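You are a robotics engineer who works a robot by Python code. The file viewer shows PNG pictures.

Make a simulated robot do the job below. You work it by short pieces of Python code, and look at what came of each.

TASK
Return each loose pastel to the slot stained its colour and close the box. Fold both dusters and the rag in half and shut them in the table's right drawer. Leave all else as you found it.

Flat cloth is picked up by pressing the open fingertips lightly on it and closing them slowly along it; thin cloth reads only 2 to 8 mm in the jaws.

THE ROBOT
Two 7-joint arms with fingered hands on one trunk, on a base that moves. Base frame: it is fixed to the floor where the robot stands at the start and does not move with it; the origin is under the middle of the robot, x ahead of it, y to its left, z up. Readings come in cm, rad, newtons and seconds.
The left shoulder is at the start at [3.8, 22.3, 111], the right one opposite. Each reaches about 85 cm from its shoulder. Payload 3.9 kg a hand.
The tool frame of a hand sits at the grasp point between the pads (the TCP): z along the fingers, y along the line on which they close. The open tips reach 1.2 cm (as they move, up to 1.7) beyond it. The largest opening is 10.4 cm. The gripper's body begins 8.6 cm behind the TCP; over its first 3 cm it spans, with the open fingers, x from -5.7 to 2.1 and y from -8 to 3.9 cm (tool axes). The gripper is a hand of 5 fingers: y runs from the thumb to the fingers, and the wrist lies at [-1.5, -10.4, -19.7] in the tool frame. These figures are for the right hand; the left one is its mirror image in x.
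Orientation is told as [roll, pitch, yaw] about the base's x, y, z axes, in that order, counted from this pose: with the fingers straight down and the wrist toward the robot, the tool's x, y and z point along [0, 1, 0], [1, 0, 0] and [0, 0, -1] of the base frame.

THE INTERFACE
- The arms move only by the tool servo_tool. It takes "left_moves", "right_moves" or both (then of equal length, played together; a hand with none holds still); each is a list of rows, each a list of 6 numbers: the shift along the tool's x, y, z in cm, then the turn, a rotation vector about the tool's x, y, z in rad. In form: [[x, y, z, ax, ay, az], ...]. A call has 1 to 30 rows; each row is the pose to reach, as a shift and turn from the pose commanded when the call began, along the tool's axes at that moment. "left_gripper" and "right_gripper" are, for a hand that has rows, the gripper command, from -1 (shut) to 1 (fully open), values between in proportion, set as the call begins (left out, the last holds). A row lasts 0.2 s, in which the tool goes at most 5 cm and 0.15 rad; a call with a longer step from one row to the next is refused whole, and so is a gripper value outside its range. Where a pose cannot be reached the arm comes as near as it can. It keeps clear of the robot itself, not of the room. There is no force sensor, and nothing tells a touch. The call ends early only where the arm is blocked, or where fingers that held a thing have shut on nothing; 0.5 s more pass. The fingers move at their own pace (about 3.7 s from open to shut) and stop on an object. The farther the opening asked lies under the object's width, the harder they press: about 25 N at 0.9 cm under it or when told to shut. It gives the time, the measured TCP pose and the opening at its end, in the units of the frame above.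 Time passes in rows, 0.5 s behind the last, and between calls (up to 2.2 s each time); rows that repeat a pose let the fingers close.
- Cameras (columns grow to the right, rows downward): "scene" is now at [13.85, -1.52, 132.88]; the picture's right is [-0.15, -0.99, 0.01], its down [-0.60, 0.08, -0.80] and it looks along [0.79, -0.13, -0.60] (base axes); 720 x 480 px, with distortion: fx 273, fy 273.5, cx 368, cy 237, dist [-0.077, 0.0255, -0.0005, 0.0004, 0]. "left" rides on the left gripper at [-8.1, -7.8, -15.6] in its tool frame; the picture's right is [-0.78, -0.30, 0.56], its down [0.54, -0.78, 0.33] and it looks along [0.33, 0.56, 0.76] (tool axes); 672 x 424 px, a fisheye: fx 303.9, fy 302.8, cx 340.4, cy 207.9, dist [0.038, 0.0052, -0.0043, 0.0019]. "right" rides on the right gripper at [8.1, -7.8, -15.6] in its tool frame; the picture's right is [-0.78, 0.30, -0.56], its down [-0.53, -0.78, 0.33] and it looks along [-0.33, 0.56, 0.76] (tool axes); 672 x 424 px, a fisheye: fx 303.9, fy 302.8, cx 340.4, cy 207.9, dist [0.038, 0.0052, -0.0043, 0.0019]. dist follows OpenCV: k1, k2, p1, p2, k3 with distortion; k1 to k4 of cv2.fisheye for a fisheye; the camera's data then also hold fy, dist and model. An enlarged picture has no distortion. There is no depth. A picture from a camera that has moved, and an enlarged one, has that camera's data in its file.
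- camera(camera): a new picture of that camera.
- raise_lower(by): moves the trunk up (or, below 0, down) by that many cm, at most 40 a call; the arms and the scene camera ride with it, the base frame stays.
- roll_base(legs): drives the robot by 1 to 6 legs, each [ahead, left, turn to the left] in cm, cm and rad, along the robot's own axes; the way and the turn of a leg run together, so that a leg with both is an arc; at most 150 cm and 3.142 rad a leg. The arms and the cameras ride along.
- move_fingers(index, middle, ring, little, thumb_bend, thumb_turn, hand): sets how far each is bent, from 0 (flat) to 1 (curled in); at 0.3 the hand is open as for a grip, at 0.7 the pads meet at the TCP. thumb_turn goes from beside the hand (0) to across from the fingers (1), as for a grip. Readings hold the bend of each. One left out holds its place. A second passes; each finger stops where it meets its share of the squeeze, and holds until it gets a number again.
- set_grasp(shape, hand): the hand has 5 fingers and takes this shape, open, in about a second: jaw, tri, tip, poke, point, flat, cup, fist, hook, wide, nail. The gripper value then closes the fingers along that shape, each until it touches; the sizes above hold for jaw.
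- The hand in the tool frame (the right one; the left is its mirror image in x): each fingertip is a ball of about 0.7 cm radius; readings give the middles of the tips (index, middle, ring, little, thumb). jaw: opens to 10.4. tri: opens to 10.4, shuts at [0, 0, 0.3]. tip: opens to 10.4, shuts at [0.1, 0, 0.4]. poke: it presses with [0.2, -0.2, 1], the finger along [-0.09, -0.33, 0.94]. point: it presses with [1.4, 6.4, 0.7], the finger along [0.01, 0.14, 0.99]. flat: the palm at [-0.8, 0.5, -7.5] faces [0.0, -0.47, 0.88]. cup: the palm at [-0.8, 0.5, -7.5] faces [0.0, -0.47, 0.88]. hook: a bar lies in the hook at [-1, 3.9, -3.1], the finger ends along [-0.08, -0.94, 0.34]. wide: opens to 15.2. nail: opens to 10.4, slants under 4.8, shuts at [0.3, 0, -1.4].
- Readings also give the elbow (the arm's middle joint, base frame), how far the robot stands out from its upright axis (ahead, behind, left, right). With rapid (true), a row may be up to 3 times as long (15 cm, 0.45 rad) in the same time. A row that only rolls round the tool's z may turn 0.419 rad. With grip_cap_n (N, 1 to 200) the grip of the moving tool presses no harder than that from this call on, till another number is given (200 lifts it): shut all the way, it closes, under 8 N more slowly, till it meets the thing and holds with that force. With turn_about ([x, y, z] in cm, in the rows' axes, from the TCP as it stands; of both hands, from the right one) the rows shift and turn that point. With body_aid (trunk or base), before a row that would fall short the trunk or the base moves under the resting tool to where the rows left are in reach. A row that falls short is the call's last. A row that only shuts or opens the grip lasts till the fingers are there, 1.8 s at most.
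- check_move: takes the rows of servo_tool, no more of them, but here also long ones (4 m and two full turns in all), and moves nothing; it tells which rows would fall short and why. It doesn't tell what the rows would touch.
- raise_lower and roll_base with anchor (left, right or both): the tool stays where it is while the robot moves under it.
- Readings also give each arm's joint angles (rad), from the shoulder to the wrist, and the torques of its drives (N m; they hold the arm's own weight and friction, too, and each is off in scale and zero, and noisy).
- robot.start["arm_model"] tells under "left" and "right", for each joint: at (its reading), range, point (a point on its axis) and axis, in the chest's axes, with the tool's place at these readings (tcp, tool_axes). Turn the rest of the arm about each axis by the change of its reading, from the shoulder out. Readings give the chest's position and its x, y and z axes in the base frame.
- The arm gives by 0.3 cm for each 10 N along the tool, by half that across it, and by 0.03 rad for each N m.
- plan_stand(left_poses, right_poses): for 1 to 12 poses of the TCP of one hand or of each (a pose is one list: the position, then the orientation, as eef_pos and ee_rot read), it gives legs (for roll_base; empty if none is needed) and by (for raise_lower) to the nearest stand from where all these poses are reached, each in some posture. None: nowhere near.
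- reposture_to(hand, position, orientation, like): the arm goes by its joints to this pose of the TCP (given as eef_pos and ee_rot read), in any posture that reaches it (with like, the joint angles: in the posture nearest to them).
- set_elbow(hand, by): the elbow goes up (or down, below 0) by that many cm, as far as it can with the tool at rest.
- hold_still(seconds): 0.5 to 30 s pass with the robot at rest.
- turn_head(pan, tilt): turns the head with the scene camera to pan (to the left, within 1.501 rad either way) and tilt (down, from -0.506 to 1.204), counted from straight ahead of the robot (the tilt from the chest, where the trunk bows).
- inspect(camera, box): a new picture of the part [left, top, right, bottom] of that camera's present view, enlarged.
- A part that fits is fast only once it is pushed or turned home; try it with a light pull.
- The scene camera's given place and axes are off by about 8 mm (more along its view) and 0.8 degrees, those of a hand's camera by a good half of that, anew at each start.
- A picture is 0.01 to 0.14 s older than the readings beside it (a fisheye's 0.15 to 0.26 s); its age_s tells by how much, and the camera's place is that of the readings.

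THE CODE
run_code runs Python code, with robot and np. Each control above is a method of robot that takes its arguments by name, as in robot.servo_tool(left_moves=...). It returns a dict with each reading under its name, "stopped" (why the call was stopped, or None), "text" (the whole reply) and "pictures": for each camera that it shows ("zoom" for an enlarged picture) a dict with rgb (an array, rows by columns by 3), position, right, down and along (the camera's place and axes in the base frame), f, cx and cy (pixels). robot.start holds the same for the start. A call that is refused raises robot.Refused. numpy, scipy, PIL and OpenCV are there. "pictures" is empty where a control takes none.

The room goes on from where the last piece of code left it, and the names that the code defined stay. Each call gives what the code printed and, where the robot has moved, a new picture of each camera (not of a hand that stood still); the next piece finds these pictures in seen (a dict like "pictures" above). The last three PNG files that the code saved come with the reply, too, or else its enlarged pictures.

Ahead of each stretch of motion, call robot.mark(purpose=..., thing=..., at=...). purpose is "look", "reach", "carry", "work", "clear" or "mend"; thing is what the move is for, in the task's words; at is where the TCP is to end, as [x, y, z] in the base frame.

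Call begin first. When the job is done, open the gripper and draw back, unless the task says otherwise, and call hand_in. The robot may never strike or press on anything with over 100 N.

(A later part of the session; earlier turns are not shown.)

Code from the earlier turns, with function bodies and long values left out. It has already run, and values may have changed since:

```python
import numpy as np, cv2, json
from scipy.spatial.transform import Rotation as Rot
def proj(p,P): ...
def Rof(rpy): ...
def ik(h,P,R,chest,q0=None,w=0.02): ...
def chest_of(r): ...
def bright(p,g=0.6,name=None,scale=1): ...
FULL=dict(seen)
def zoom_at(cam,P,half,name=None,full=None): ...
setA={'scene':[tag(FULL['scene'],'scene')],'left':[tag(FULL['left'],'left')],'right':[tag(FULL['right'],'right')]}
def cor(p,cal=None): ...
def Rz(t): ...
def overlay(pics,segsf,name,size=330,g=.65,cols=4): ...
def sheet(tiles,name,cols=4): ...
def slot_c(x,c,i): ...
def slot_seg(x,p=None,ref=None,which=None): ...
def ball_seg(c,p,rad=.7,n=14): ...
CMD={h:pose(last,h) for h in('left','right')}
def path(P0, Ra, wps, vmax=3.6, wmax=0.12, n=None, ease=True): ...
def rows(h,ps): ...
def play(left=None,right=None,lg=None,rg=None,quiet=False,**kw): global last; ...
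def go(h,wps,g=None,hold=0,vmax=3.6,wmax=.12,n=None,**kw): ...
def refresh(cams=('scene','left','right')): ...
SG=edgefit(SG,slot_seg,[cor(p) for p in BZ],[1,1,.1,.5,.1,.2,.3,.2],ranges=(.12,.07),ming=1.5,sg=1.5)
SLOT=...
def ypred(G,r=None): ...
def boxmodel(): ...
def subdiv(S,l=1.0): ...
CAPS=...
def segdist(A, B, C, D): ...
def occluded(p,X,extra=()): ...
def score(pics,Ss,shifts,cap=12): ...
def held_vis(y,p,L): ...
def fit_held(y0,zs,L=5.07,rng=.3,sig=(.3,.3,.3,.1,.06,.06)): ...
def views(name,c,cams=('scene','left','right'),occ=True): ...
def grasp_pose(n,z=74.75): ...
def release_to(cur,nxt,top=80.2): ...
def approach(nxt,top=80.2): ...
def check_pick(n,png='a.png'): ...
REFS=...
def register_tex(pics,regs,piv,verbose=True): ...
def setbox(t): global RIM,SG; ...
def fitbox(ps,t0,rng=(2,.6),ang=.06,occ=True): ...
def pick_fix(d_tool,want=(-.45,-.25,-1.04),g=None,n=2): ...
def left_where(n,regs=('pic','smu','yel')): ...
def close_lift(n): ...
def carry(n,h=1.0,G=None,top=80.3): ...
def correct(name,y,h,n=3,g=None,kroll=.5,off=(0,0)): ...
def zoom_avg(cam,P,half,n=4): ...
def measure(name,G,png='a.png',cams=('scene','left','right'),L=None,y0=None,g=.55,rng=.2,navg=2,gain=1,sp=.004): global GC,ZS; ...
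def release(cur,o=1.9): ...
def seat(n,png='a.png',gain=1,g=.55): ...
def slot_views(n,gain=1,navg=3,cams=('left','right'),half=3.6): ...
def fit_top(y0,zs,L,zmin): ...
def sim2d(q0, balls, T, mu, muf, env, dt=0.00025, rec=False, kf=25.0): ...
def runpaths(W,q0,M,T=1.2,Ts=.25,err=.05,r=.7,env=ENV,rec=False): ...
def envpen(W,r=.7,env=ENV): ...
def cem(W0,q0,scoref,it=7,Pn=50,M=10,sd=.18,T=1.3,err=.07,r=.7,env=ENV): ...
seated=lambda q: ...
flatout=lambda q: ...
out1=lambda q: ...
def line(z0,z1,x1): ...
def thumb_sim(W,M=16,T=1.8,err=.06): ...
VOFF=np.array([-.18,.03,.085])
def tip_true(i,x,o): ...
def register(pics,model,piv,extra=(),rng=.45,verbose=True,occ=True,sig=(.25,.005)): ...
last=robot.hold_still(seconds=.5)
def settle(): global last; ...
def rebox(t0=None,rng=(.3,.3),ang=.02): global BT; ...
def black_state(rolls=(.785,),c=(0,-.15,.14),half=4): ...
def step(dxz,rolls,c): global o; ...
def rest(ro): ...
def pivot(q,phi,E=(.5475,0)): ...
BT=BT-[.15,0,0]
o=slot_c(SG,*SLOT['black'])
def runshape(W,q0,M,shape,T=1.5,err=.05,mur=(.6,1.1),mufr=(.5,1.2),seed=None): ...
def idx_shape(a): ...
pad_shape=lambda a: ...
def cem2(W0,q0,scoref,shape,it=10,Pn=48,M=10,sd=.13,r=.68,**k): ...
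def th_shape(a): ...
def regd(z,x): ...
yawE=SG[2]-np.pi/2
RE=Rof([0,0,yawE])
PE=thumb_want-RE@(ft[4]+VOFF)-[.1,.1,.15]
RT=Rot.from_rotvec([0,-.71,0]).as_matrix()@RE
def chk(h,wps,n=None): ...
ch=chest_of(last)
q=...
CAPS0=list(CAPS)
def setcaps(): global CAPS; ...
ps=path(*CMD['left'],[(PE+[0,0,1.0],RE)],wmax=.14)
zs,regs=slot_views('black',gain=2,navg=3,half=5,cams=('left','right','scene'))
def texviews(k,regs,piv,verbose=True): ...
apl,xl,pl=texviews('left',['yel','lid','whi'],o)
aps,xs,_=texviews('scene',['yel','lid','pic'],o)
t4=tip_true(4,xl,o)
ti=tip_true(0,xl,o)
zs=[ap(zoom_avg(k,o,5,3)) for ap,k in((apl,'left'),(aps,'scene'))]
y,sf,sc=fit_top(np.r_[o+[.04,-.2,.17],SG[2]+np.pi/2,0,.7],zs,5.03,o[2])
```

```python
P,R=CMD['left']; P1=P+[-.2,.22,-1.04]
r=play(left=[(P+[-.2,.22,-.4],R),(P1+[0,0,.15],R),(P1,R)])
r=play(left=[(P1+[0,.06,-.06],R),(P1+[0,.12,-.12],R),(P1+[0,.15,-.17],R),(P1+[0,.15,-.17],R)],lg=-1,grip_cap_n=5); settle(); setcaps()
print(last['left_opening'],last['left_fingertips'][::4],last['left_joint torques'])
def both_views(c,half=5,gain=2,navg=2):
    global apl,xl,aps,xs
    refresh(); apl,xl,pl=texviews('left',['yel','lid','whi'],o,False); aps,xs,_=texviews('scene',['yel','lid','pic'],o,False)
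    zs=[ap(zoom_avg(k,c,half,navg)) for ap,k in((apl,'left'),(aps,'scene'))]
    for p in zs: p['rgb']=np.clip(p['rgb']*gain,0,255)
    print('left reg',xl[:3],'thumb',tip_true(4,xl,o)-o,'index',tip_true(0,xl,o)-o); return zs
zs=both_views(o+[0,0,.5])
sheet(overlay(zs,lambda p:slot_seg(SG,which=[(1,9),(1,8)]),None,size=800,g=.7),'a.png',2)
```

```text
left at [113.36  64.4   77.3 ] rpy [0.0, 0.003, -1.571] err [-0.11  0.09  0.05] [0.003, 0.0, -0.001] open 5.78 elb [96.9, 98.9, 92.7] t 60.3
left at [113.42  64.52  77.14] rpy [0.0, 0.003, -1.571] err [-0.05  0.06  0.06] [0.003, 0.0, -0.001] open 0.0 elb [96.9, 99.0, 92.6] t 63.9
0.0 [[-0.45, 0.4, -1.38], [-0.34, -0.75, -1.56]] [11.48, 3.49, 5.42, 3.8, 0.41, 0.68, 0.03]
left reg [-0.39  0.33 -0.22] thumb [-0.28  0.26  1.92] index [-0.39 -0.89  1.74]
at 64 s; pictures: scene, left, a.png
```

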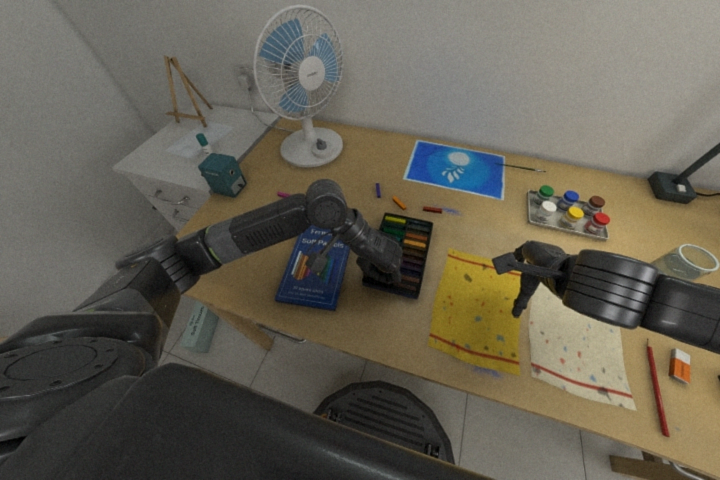

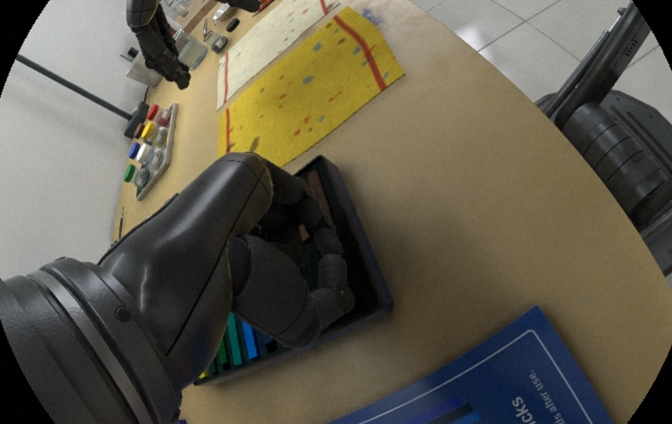

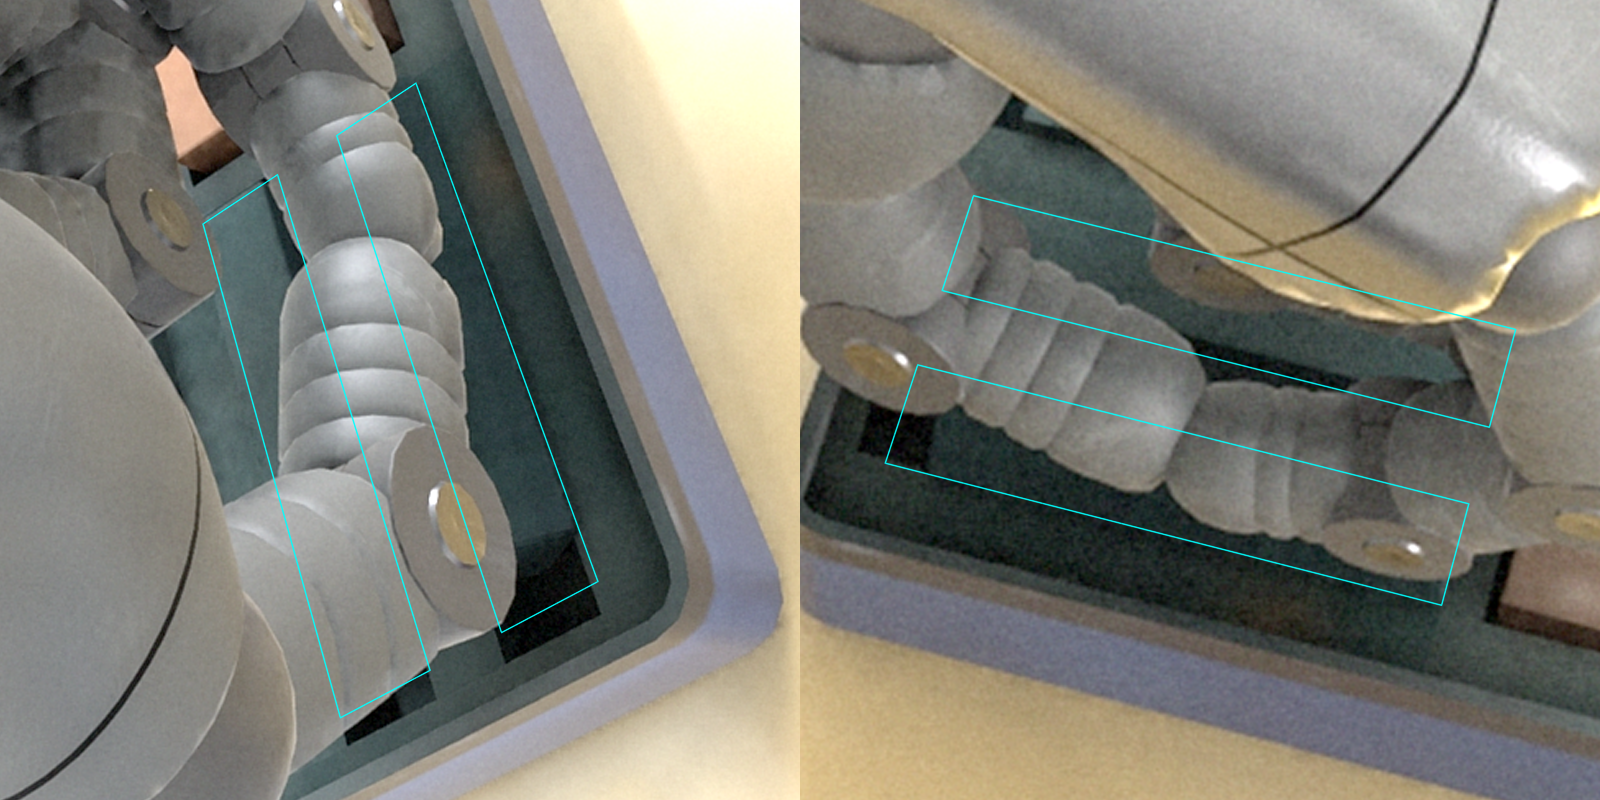

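```python
P,R=CMD['left']
robot.mark(purpose='mend',thing='black pastel',at=(P+[-.8,7.5,2.2]).tolist())
r=go('left',[(P+[0,.5,1.5],R),(P+[-.8,7.5,2.4],R)],n=4)
last=robot.move_fingers(index=0.18,hand='left'); settle(); print(last['left_fingertips'],last['left_bend'])
CAPS=[c for i,c in enumerate(CAPS) if i not in(3,4,5)]; it=np.array(last['left_fingertips'][0]); CAPS=CAPS[:3]+[(it,it+[0,-1.5,-3],.9)]*2+[(it+[0,-1.5,-3],(-1,2.5,-8.5),1.2)]+CAPS[3:]
ps=rebox(BT,rng=(.2,.2),ang=.01); o=slot_c(SG,*SLOT['black'])
zs=both_views(o+[0,0,1.],half=5)
ti=tip_true(0,xl,o)
y,sf,sc=fit_top(np.r_[o+[.04,-.2,.17],SG[2]+np.pi/2,0,.7],zs,5.03,o[2]); print(y[:3]-o,y[3:].round(3),round(sc,3))
zs.append(cor(zoom_at('right',ti,4)))
sheet(overlay(zs,lambda p:sf(zs[1])+ball_seg(ti,p),None,size=560,g=.7),'a.png',3)
```

```text
left at [112.57  72.01  79.55] rpy [0.0, 0.002, -1.571] err [-0.1   0.05  0.07] [0.002, 0.0, -0.001] open 0.0 elb [93.1, 104.1, 96.6] t 66.0
[[-0.47, 1.78, -0.69], [0.81, -0.31, -5.36], [2.52, -0.59, -5.95], [3.63, -0.72, -6.64], [-0.36, -0.43, -1.66]] [0.71, 0.97, 0.98, 0.99, 0.52, 1.0]
  n [611, 655] med [0.018, 0.019]
box 0.78 [1.881, 0.193, -0.008]
left reg [-0.4   0.41 -0.17] thumb [-1.14  7.34  4.35] index [-1.26  5.13  3.38]
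[-0.12 -0.24  0.36] [ 1.57 -0.    0.79] 0.479
at 68 s; pictures: scene, left, a.png
```

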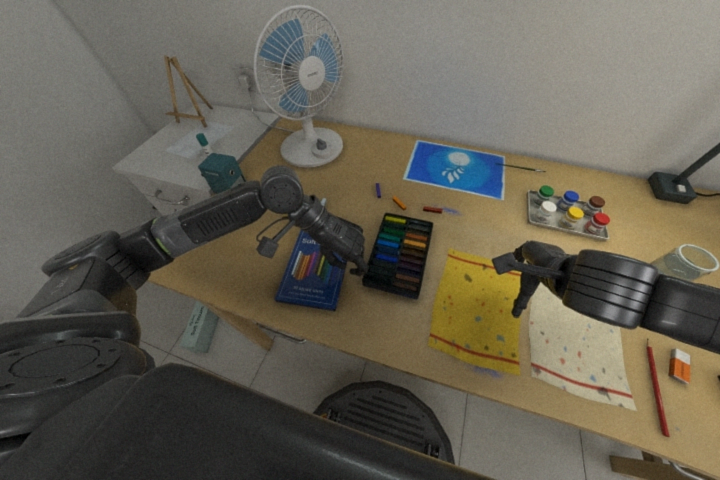

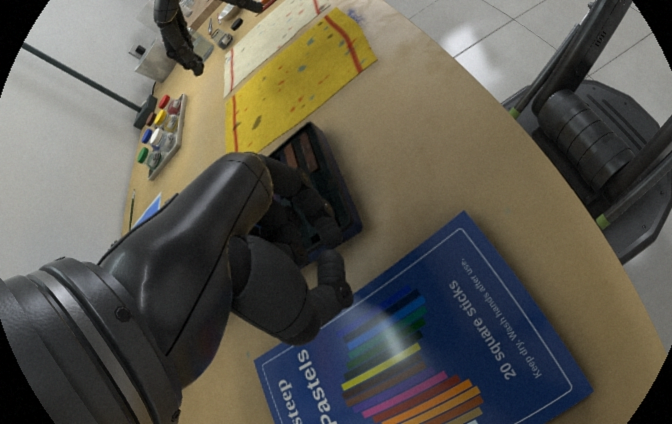

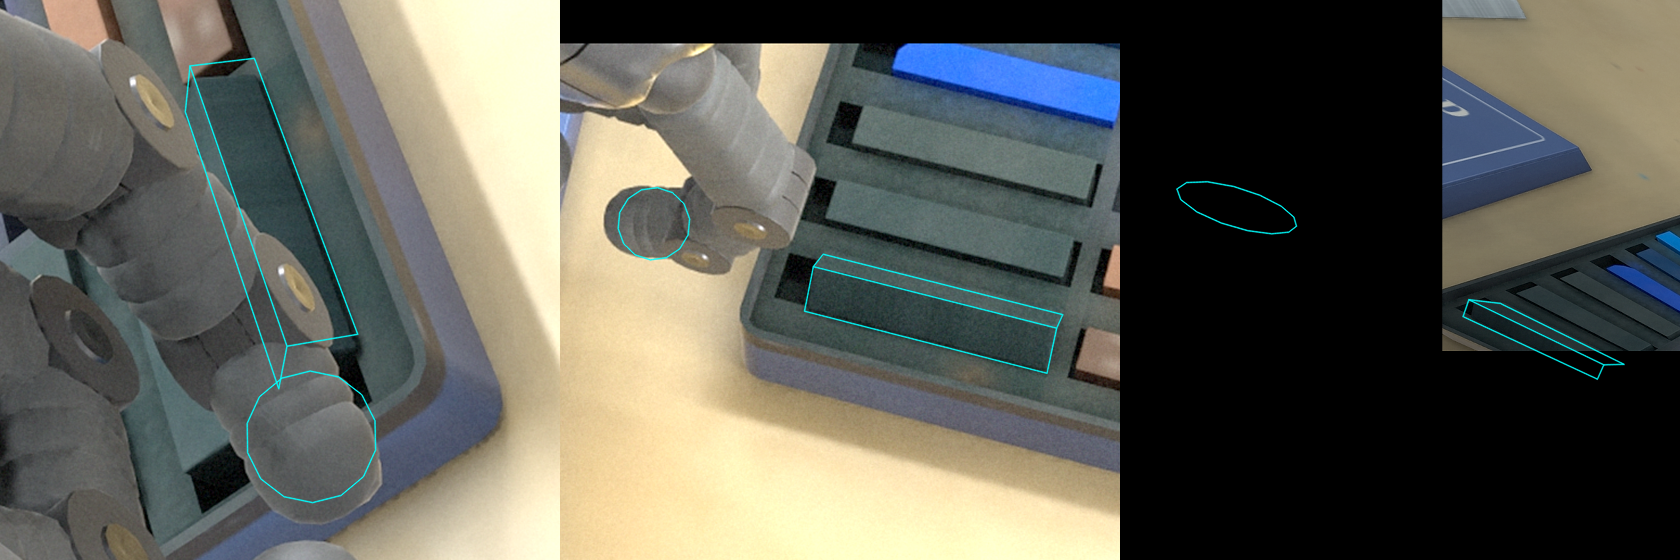

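```python
last=robot.hold_still(seconds=1.0); print(last['left_fingertips'],last['left_bend'],last['left_opening'],last['left_shape'])
```

```text
[[-0.61, 2.62, -0.46], [0.81, -0.31, -5.36], [2.52, -0.59, -5.95], [3.63, -0.72, -6.64], [-0.36, -0.43, -1.66]] [0.6, 0.97, 0.98, 0.99, 0.54, 1.0] 1.94 fingers
at 69 s; pictures: scene, left
```

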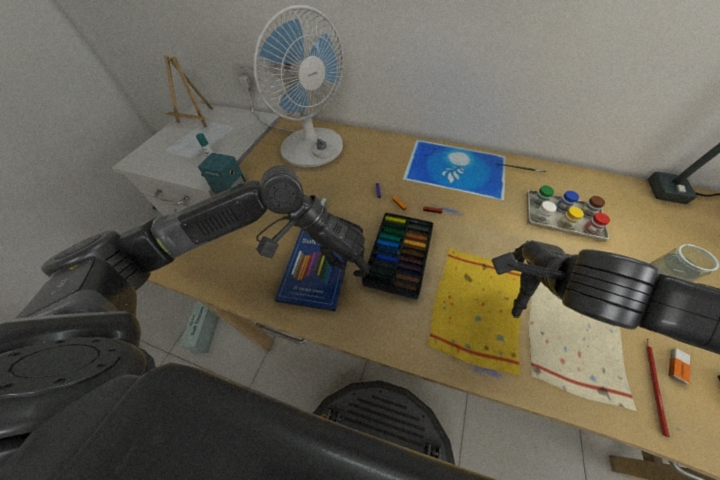

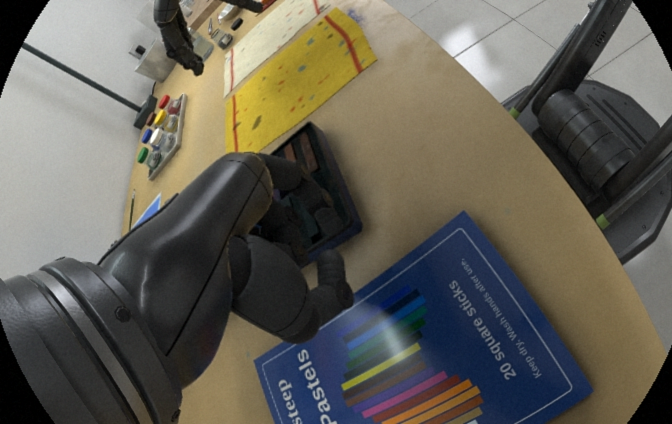

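```python
last=robot.hold_still(seconds=4.0); print(last['left_fingertips'],last['left_bend'],last['left_opening'],last['left_shape'])
it=np.array(last['left_fingertips'][0]); CAPS=CAPS[:3]+[(it,it+[0,-1.5,-3],.9)]*2+[(it+[0,-1.5,-3],(-1,2.5,-8.5),1.2)]+CAPS[6:]
zs=both_views(o+[0,0,1.5],half=5)
ti=tip_true(0,xl,o); apr,xr,_=texviews('right',['yel','smu','pic'],o,False); zs.append(apr(zoom_at('right',ti,4)))
sheet(overlay(zs,lambda p:slot_seg(SG,which=[(1,9)])+ball_seg(ti,p),None,size=560,g=.7),'a.png',3)
```

```text
[[-0.62, 3.97, -0.42], [0.81, -0.31, -5.36], [2.52, -0.59, -5.95], [3.63, -0.72, -6.64], [-0.36, -0.43, -1.66]] [0.47, 0.97, 0.98, 0.99, 0.61, 1.0] 3.26 fingers
left reg [-0.4   0.41 -0.17] thumb [-1.15  7.34  4.35] index [-1.41  2.94  3.12]
at 73 s; pictures: scene, left, a.png
```

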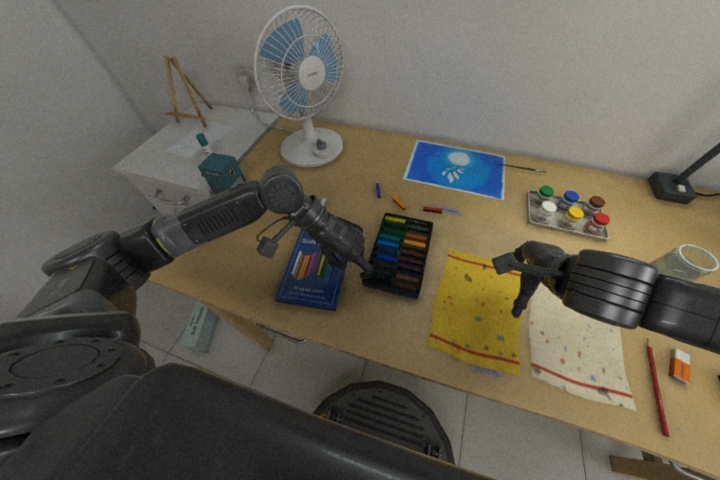

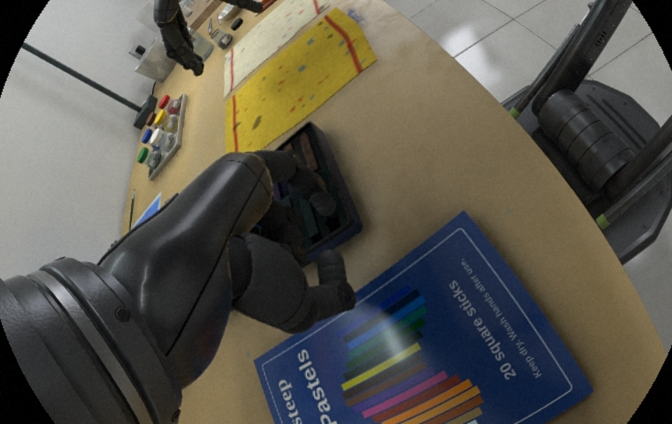

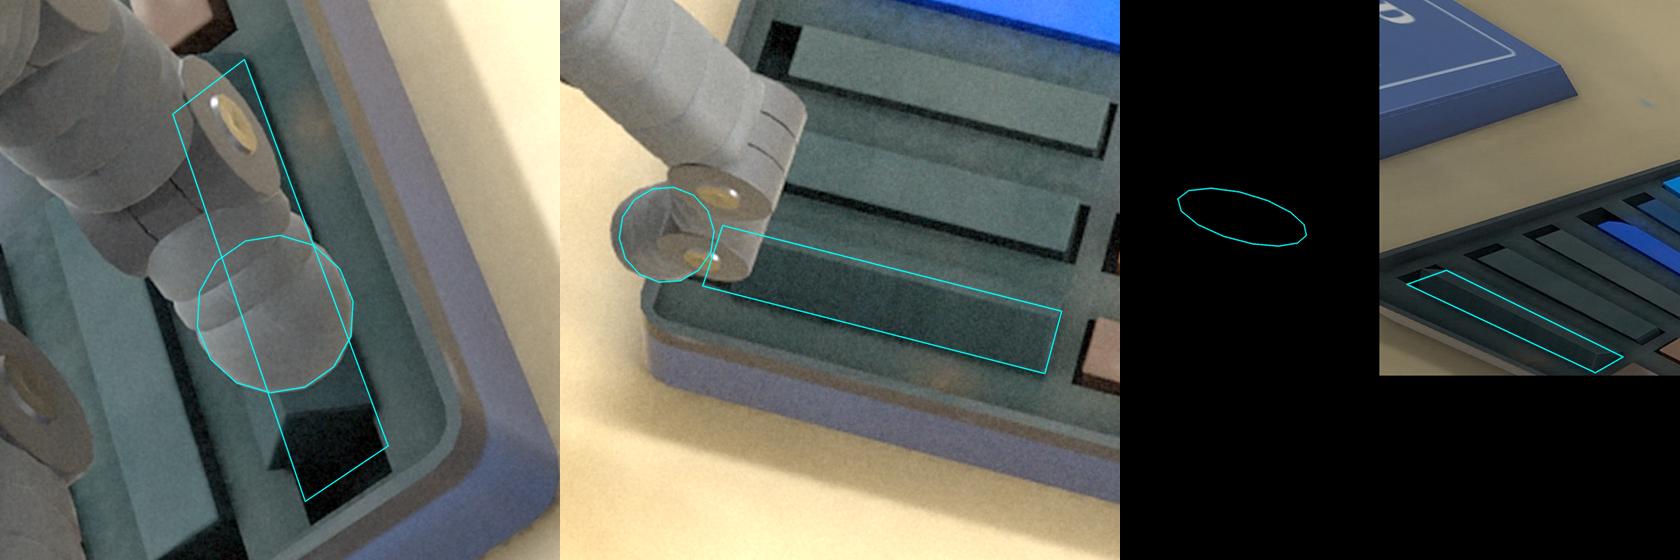

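```python
last=robot.set_grasp(shape='point',hand='left'); print(last['left_fingertips'],last['left_bend'])
it=np.array(last['left_fingertips'][0]); CAPS=[(it,(it[0],4,-8),1.0)]*6+CAPS0[6:]
P,R=CMD['left']; R2=Rot.from_rotvec([-.3,0,0]).as_matrix()@R
print('finger axis',R2@np.array([0,.14,.99]))
want=o+Rz(SG[2])@np.array([-.85,-.2,2.1]); Pt=want+xl[:3]-R2@(it+VOFF)-[-.1,.05,.07]
print(Pt,[(R2@np.array(f)+Pt)[2] for f in last['left_fingertips']], chk('left',[(Pt,R2)]))
```

```text
[[-1.34, 6.58, -0.14], [0.96, -0.72, -5.19], [2.49, -0.98, -5.88], [3.8, -1.11, -6.04], [-1.95, 3.32, -2.78]] [0.26, 0.97, 0.98, 0.95, 0.98, 0.57]
finger axis [ 0.   -0.43 -0.9 ]
[113.94  71.12  76.77] [np.float64(78.84846251978301), np.float64(81.51483169530644), np.float64(82.09665712570904), np.float64(82.21064681150673), np.float64(80.40736355430732)] every row is in reach
left fingertips at the last pose, as now bent (base frame): [[112.5, 64.9, 79.0], [114.9, 73.4, 81.6], [116.4, 73.9, 82.3], [117.7, 74.0, 82.3], [112.0, 68.8, 80.5]]
at 74 s; pictures: scene, left
```

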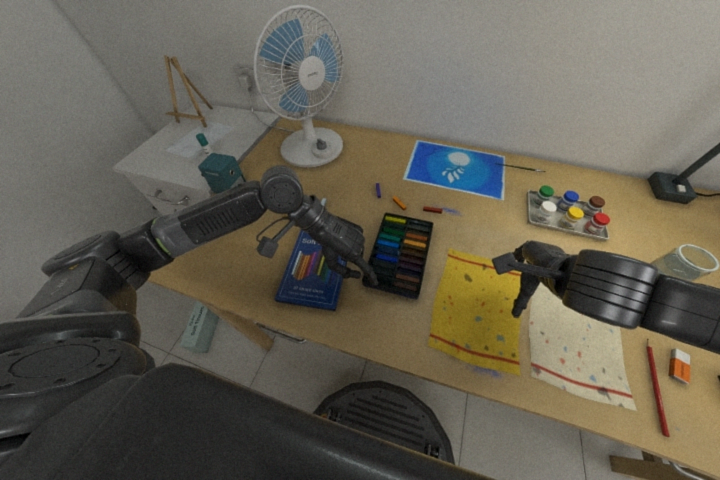

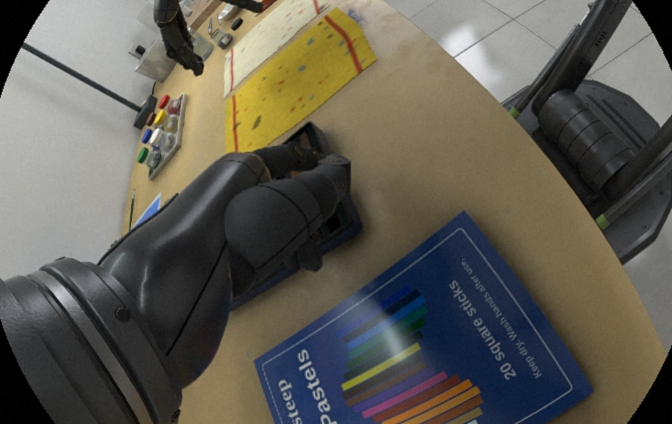

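```python
R2=Rot.from_rotvec([-.2,0,0]).as_matrix()@R; Pt=want+xl[:3]-R2@(it+VOFF)-[-.1,.05,.07]
robot.mark(purpose='mend',thing='black pastel',at=Pt.tolist())
r=go('left',[(Pt,R2)],n=3); settle()
zs=both_views(o+[0,0,1.2],half=5)
ti=tip_true(0,xl,o); apr,xr,_=texviews('right',['yel','smu','pic'],o,False); zs.append(apr(zoom_at('right',ti,4)))
sheet(overlay(zs,lambda p:slot_seg(SG,which=[(1,9)])+ball_seg(ti,p),None,size=560,g=.7),'a.png',3)
```

```text
left at [113.83  71.3   77.42] rpy [0.0, -0.201, -1.569] err [-0.11  0.01  0.01] [-0.001, -0.0, 0.001] open 0.0 elb [91.3, 104.0, 94.9] t 75.5
left reg [-0.4   0.42 -0.18] thumb [-1.24  3.75  3.78] index [-0.95  0.06  1.81]
at 76 s; pictures: scene, left, a.png
```

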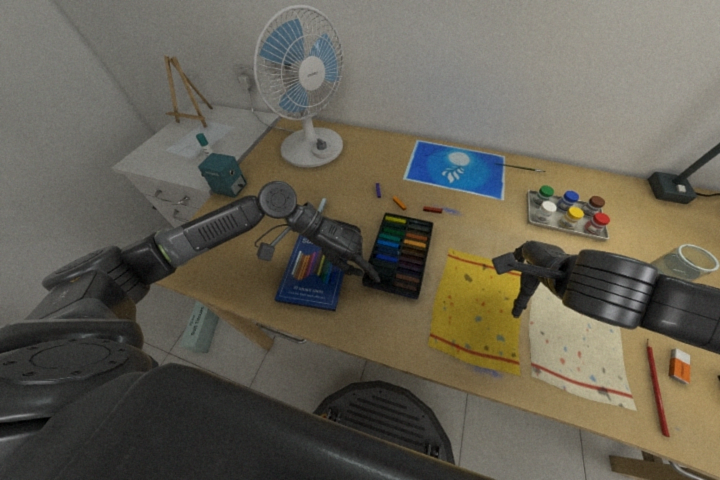

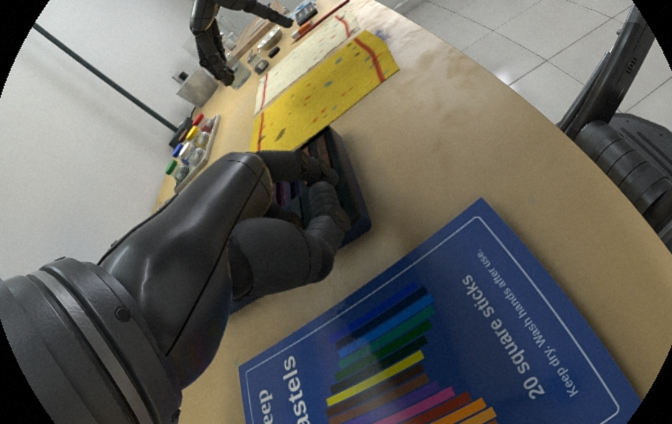

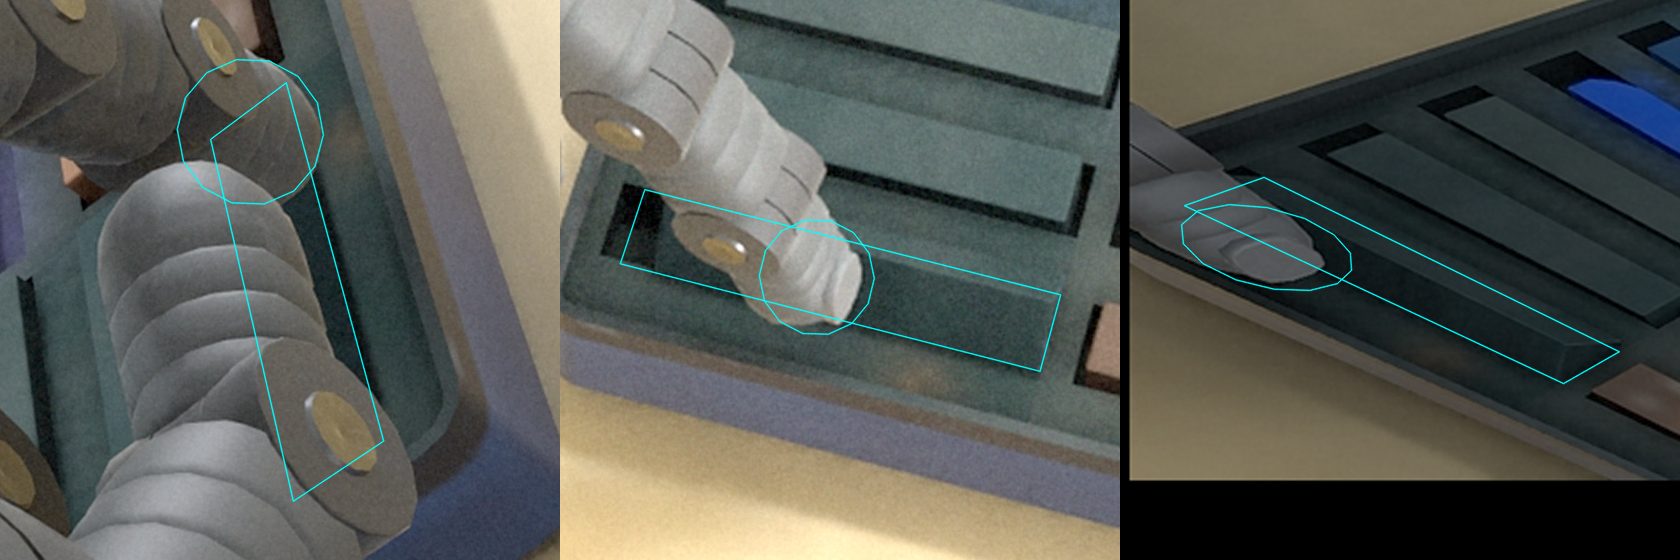

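```python
P,R=CMD['left']; B=P-np.array([-.93,.25,1.85])+[0,-.2,0]
robot.mark(purpose='mend',thing='black pastel',at=(B+[2,0,2.3]).tolist())
r=play(left=[(B+[dx,0,dz],R) for dx,dz in[(-.85,1.4),(-.6,1.18),(-.35,1.15),(-.05,1.22),(.27,1.33),(.65,1.39)]]); settle()
print(last['left_joint torques'],last['left_fingertips'][0])
ps=rebox(BT+[.3,0,0],rng=(.5,.2),ang=.02); o=slot_c(SG,*SLOT['black'])
zs=both_views(o+[.3,0,.8],half=4.5,gain=2.5); zs=[zs[1],cor(zoom_avg('right',o+[.3,-1,.5],4,2))]; zs[1]['rgb']=np.clip(zs[1]['rgb']*3,0,255)
sheet(overlay(zs,lambda p:slot_seg(SG,which=[(1,9)]),None,size=800,g=.8),'a.png',2)
```

```text
left at [115.45  70.83  76.96] rpy [0.0, -0.201, -1.571] err [-0.07 -0.01  0.01] [-0.001, -0.0, -0.001] open 0.0 elb [92.5, 103.0, 94.2] t 77.6
[10.1, 6.62, 5.5, 3.62, 0.63, 0.57, 0.04] [-1.44, 6.25, 0.01]
  n [612, 665] med [0.022, 0.018]
box 0.8 [1.895, 0.185, -0.009]
left reg [-0.39  0.42 -0.13] thumb [0.34 3.24 3.33] index [ 0.62 -0.44  1.35]
at 78 s; pictures: scene, left, a.png
```

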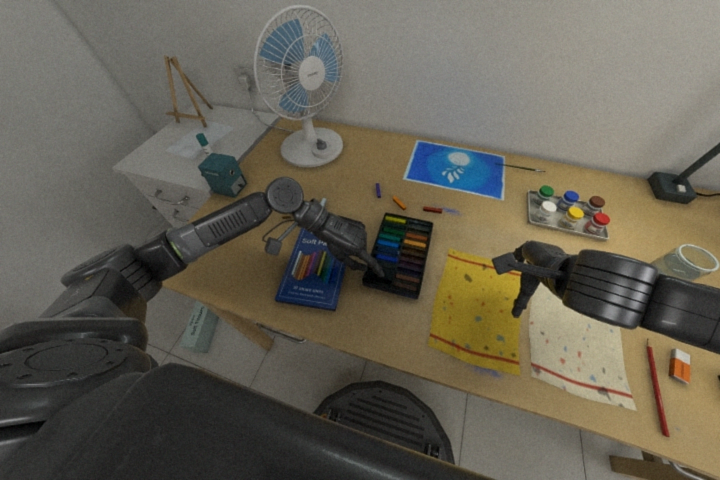

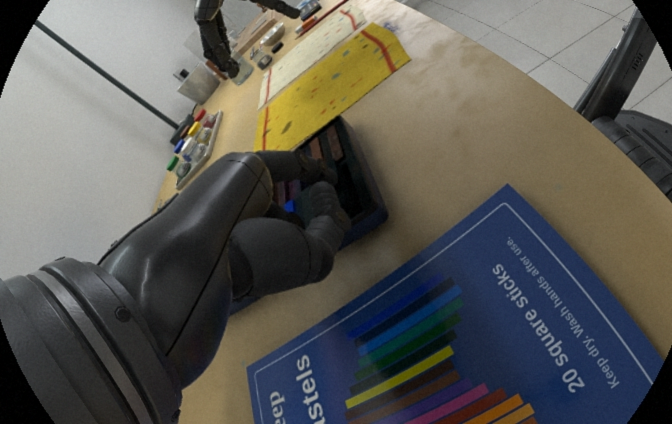

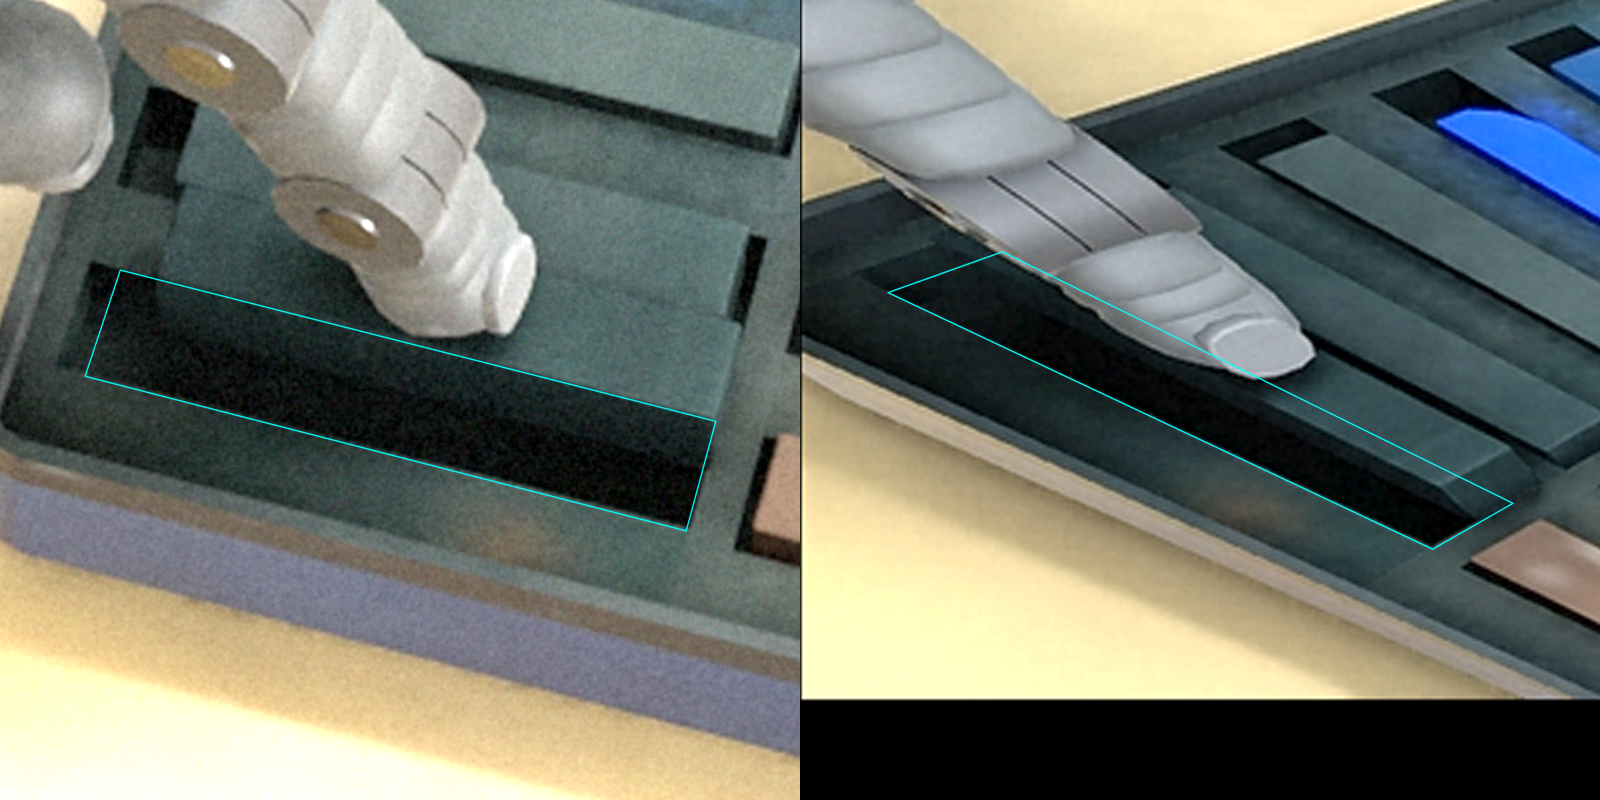

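```python
apr,xr,_=texviews('right',['yel','smu','pic'],o,False)
zs=[aps(zoom_avg('scene',o+[.5,-.3,.5],3.3,5)),apr(zoom_avg('right',o+[.5,-1.5,.5],3.3,4)),apl(zoom_avg('left',o+[.5,-.3,.5],4,3))]
for p in zs: p['rgb']=np.clip(p['rgb']*3,0,255)
res=[]
for c,ro in[((.4,-.2,.48),0),((.55,-.2,.48),0),((.6,-.2,.56),.2),((.7,-.2,.62),.4),((.8,-.2,.48),0)]:
    y,sf,sc=fit_top(np.r_[o+c,SG[2]+np.pi/2,0,ro],zs[:2],5.03,o[2]-.1); res.append((sc,y,sf)); print(c,y[:3]-o,y[3:].round(3),round(sc,3))
sc,y,sf=max(res,key=lambda t:t[0])
sheet(overlay(zs[:2],lambda p:sf(p),None,size=800,g=.8),'a.png',2); bright(zs[1],.8,'b.png',1.3)
```

```text
(0.4, -0.2, 0.48) [ 0.53 -0.27  0.55] [ 1.57 -0.01 -0.  ] 0.579
(0.55, -0.2, 0.48) [ 0.51 -0.25  0.58] [ 1.58 -0.03 -0.  ] 0.608
(0.6, -0.2, 0.56) [ 0.5  -0.25  0.59] [ 1.58 -0.04 -0.  ] 0.609
(0.7, -0.2, 0.62) [ 0.66 -0.23  0.37] [ 1.59 -0.05  0.4 ] 0.505
(0.8, -0.2, 0.48) [ 0.91 -0.18 -0.2 ] [ 1.58 -0.04  0.  ] 0.551
at 78 s; pictures: a.png, b.png
```

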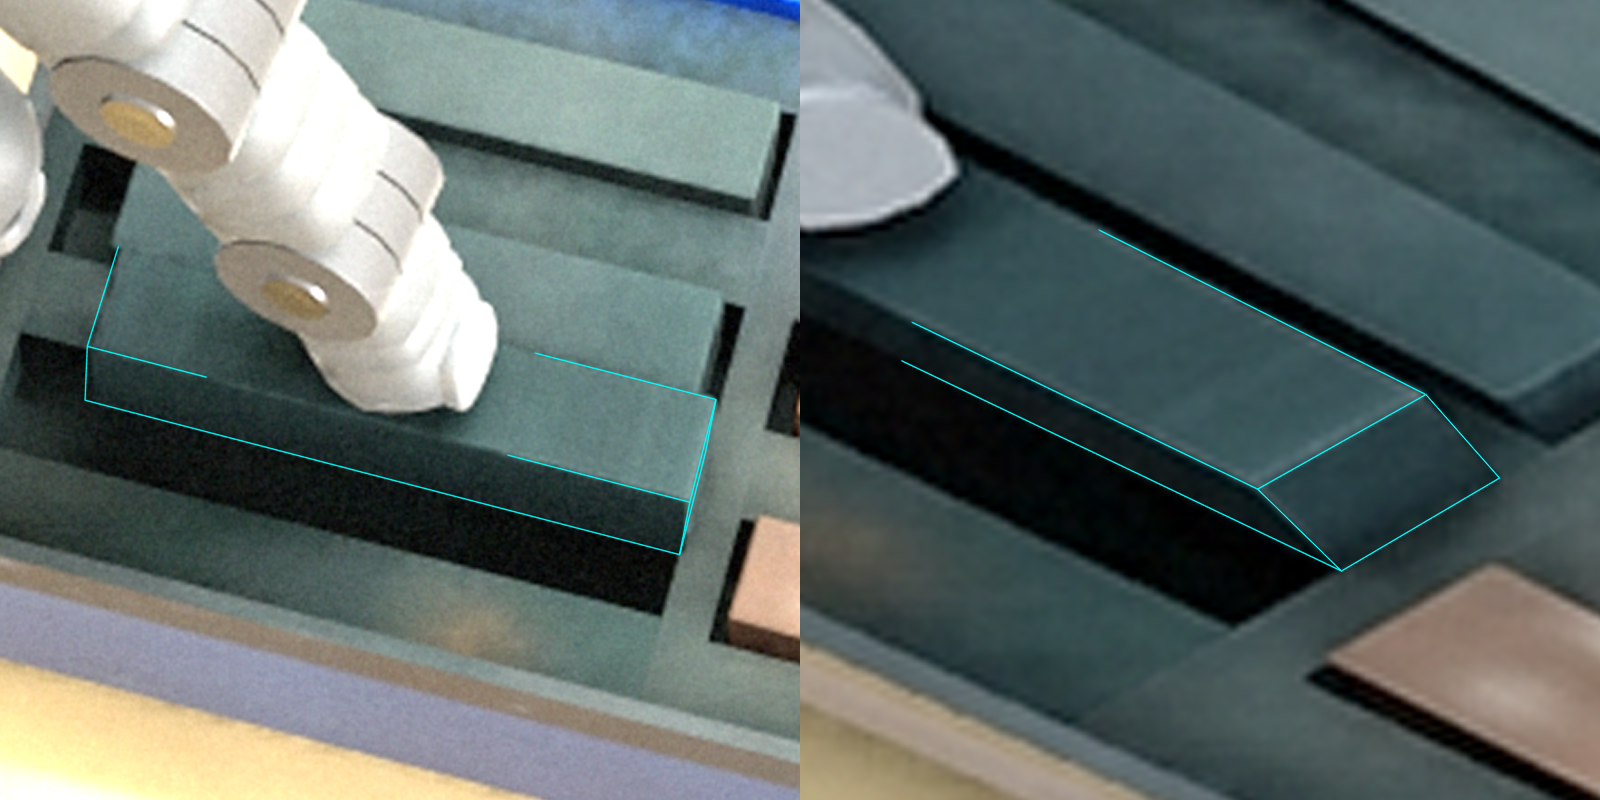

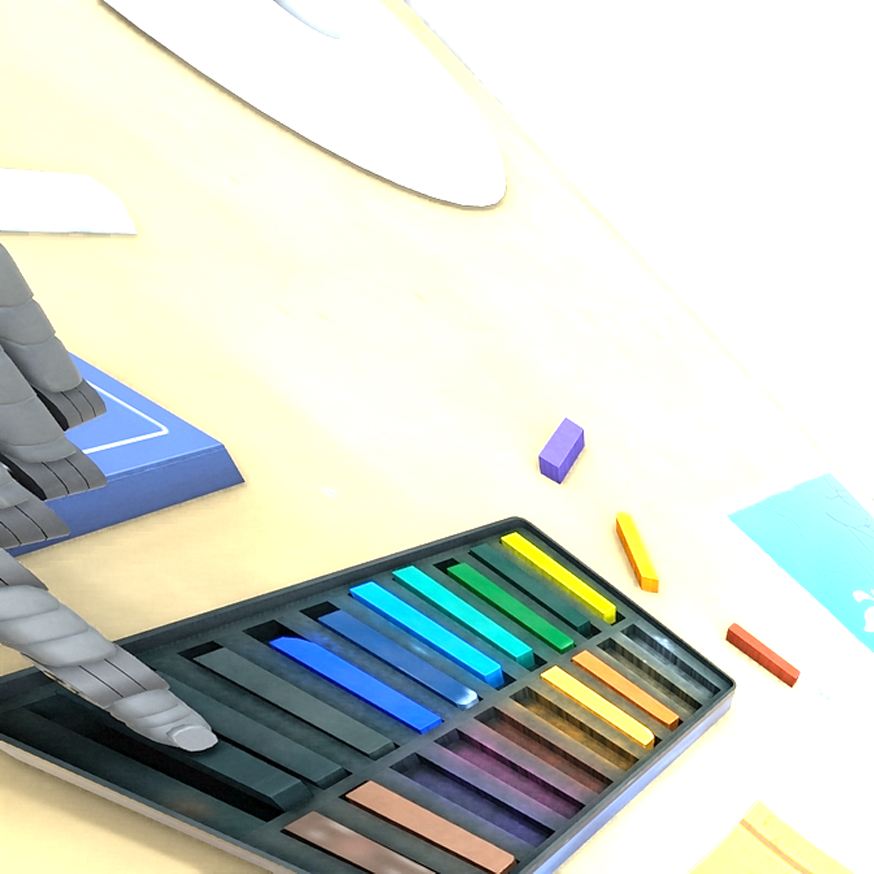

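```python
pad_shape=lambda a:[(np.zeros((len(a),2)),.63)]
for x0 in(.55,.65,.75,.85,.95):
    Ws=[[(x0+.07,1.42),(x0-.15,1.42+a/2),(x0-.5,1.42+a),(x0-.5-L/2,1.42+a),(x0-.5-L,1.42+a),(x0-.5-L,2.3)] for a in(0,.15,.3) for L in(.3,.7,1.2)]
    q,bx,fm=runshape(Ws,[x0,.475,0],12,pad_shape,T=1.5,mur=(.45,1.0),mufr=(.9,1.5),err=.04)
    print(x0,seated(q).mean(1),abs(bx).max(1).round(1),fm.max(1).round())
```

```text
0.55 [0.92 0.83 0.83 1.   1.   1.   1.   1.   1.  ] [0. 0. 0. 0. 0. 0. 0. 0. 0.] [3. 3. 3. 3. 3. 3. 3. 3. 3.]
0.65 [1.   0.75 0.83 0.83 0.83 0.92 0.92 0.92 0.92] [0. 0. 0. 0. 0. 0. 0. 0. 0.] [3. 3. 3. 3. 3. 3. 3. 3. 3.]
0.75 [1.   0.75 0.75 1.   1.   0.92 0.5  0.5  0.5 ] [0. 0. 0. 0. 0. 0. 0. 0. 0.] [4. 4. 4. 4. 4. 4. 4. 4. 4.]
0.85 [1.   0.75 0.83 1.   1.   1.   0.17 0.17 0.17] [0. 0. 0. 0. 0. 0. 0. 0. 0.] [3. 3. 3. 3. 3. 3. 3. 3. 3.]
0.95 [0.75 1.   0.83 0.92 0.83 0.92 0.5  0.5  0.5 ] [0. 0. 0. 0. 0. 0. 0. 0. 0.] [3. 3. 3. 3. 3. 3. 3. 3. 3.]
at 78 s; pictures: none, as the robot has not moved
```

```python
P,R=CMD['left']
r=play(left=[(P+[.08,.2,0],R),(P+[.18,.42,0],R)]); settle()
ps=rebox(BT,rng=(.3,.4),ang=.02); o=slot_c(SG,*SLOT['black'])
def black2(c0s):
    global zs
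    both_views(o,navg=1); apr,xr,_=texviews('right',['yel','smu','pic'],o,False)
    zs=[aps(zoom_avg('scene',o+[.5,0,.5],3.3,5)),apr(zoom_avg('right',o+[.5,-1.5,.5],3.3,4))]
    for p in zs: p['rgb']=np.clip(p['rgb']*3,0,255)
    res=[]
    for c,ro in c0s:
        y,sf,sc=fit_top(np.r_[o+c,SG[2]+np.pi/2,0,ro],zs,5.03,o[2]-.1); res.append((sc,y,sf)); print(c,y[:3]-o,y[3:].round(3),round(sc,3))
    sc,y,sf=max(res,key=lambda t:t[0])
    sheet(overlay(zs,lambda p:sf(p)+slot_seg(SG,which=[(1,9)]),None,size=800,g=.8),'a.png',2); return y
y=black2([((.6,0,.48),0),((.75,.1,.48),0),((.7,-.15,.48),0)])
```

```text
left at [115.62  71.23  77.  ] rpy [0.0, -0.201, -1.569] err [-0.08 -0.03  0.05] [-0.001, -0.0, 0.001] open 9.59 elb [92.4, 103.1, 94.3] t 78.9
  n [620, 657] med [0.023, 0.019]
box 0.8 [1.89, 0.186, -0.009]
left reg [-0.36  0.43 -0.13] thumb [0.49 3.63 3.35] index [ 0.79 -0.03  1.3 ]
(0.6, 0, 0.48) [0.76 0.2  0.49] [ 1.56  0.   -0.01] 0.564
(0.75, 0.1, 0.48) [0.76 0.2  0.49] [ 1.56  0.   -0.  ] 0.576
(0.7, -0.15, 0.48) [ 0.74 -0.26  0.53] [ 1.59 -0.05 -0.01] 0.526
at 80 s; pictures: scene, left, a.png
```

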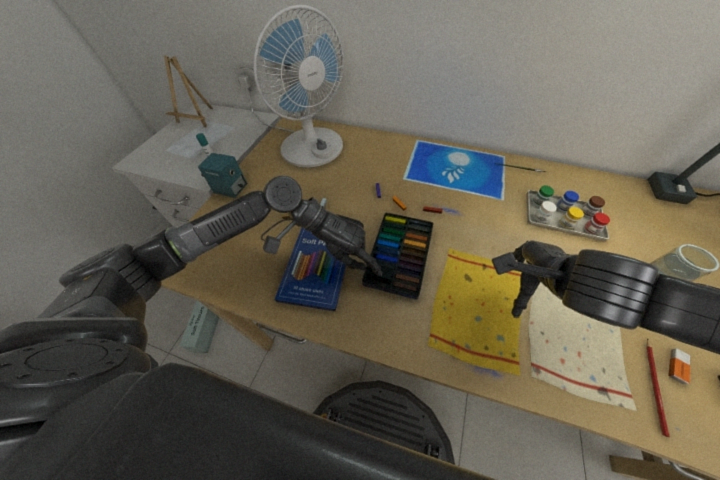

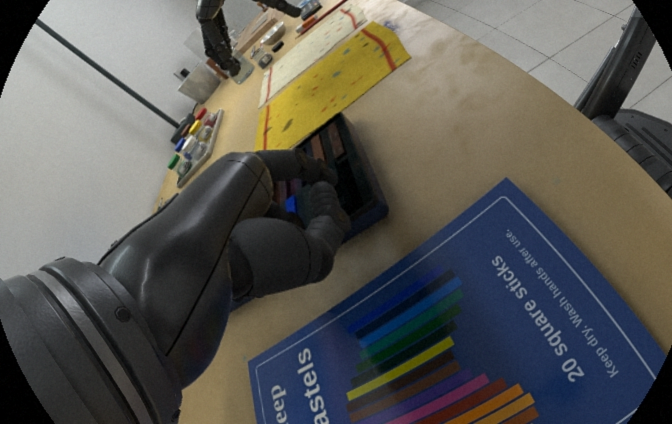

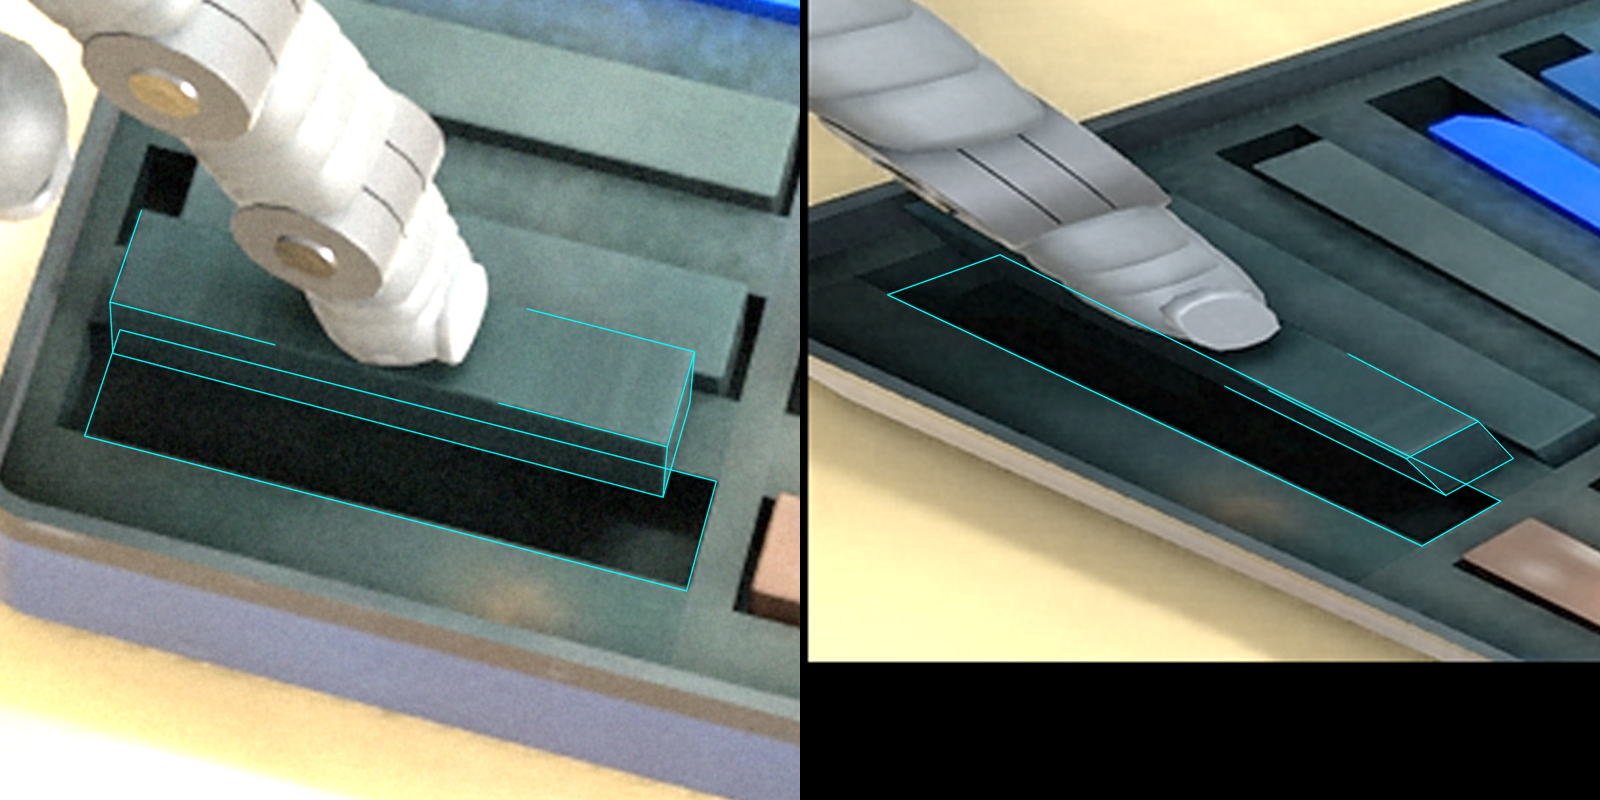

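```python
P,R=CMD['left']
r=play(left=[(P+[dx,0,dz],R) for dx,dz in[(-.2,.06),(-.42,.13),(-.62,.17),(-.85,.17),(-1.05,.17),(-1.05,.6)]]); settle()
ps=rebox(BT,rng=(.6,.2),ang=.02); o=slot_c(SG,*SLOT['black'])
y=black2([((0,.2,-.21),0),((0,.2,.15),.785),((-.05,.2,0),.3),((.05,.2,0),-.3)])
```

```text
left at [114.58  71.22  77.58] rpy [0.0, -0.199, -1.571] err [-0.07 -0.04  0.03] [0.001, -0.0, -0.001] open 9.59 elb [91.8, 103.7, 94.7] t 82.0
  n [620, 647] med [0.022, 0.018]
box 0.8 [1.889, 0.186, -0.009]
left reg [-0.39  0.43 -0.19] thumb [-0.53  3.65  3.95] index [-0.23 -0.02  1.91]
(0, 0.2, -0.21) [ 0.05  0.36 -0.36] [ 1.58 -0.01 -0.21] 0.637
(0, 0.2, 0.15) [ 0.15  0.33 -0.06] [ 1.57 -0.    0.89] 0.544
(-0.05, 0.2, 0) [-0.24  0.31  0.64] [ 1.58 -0.06 -0.02] 0.55
(0.05, 0.2, 0) [ 0.05  0.36 -0.35] [ 1.58 -0.01 -0.23] 0.632
at 83 s; pictures: scene, left, a.png
```

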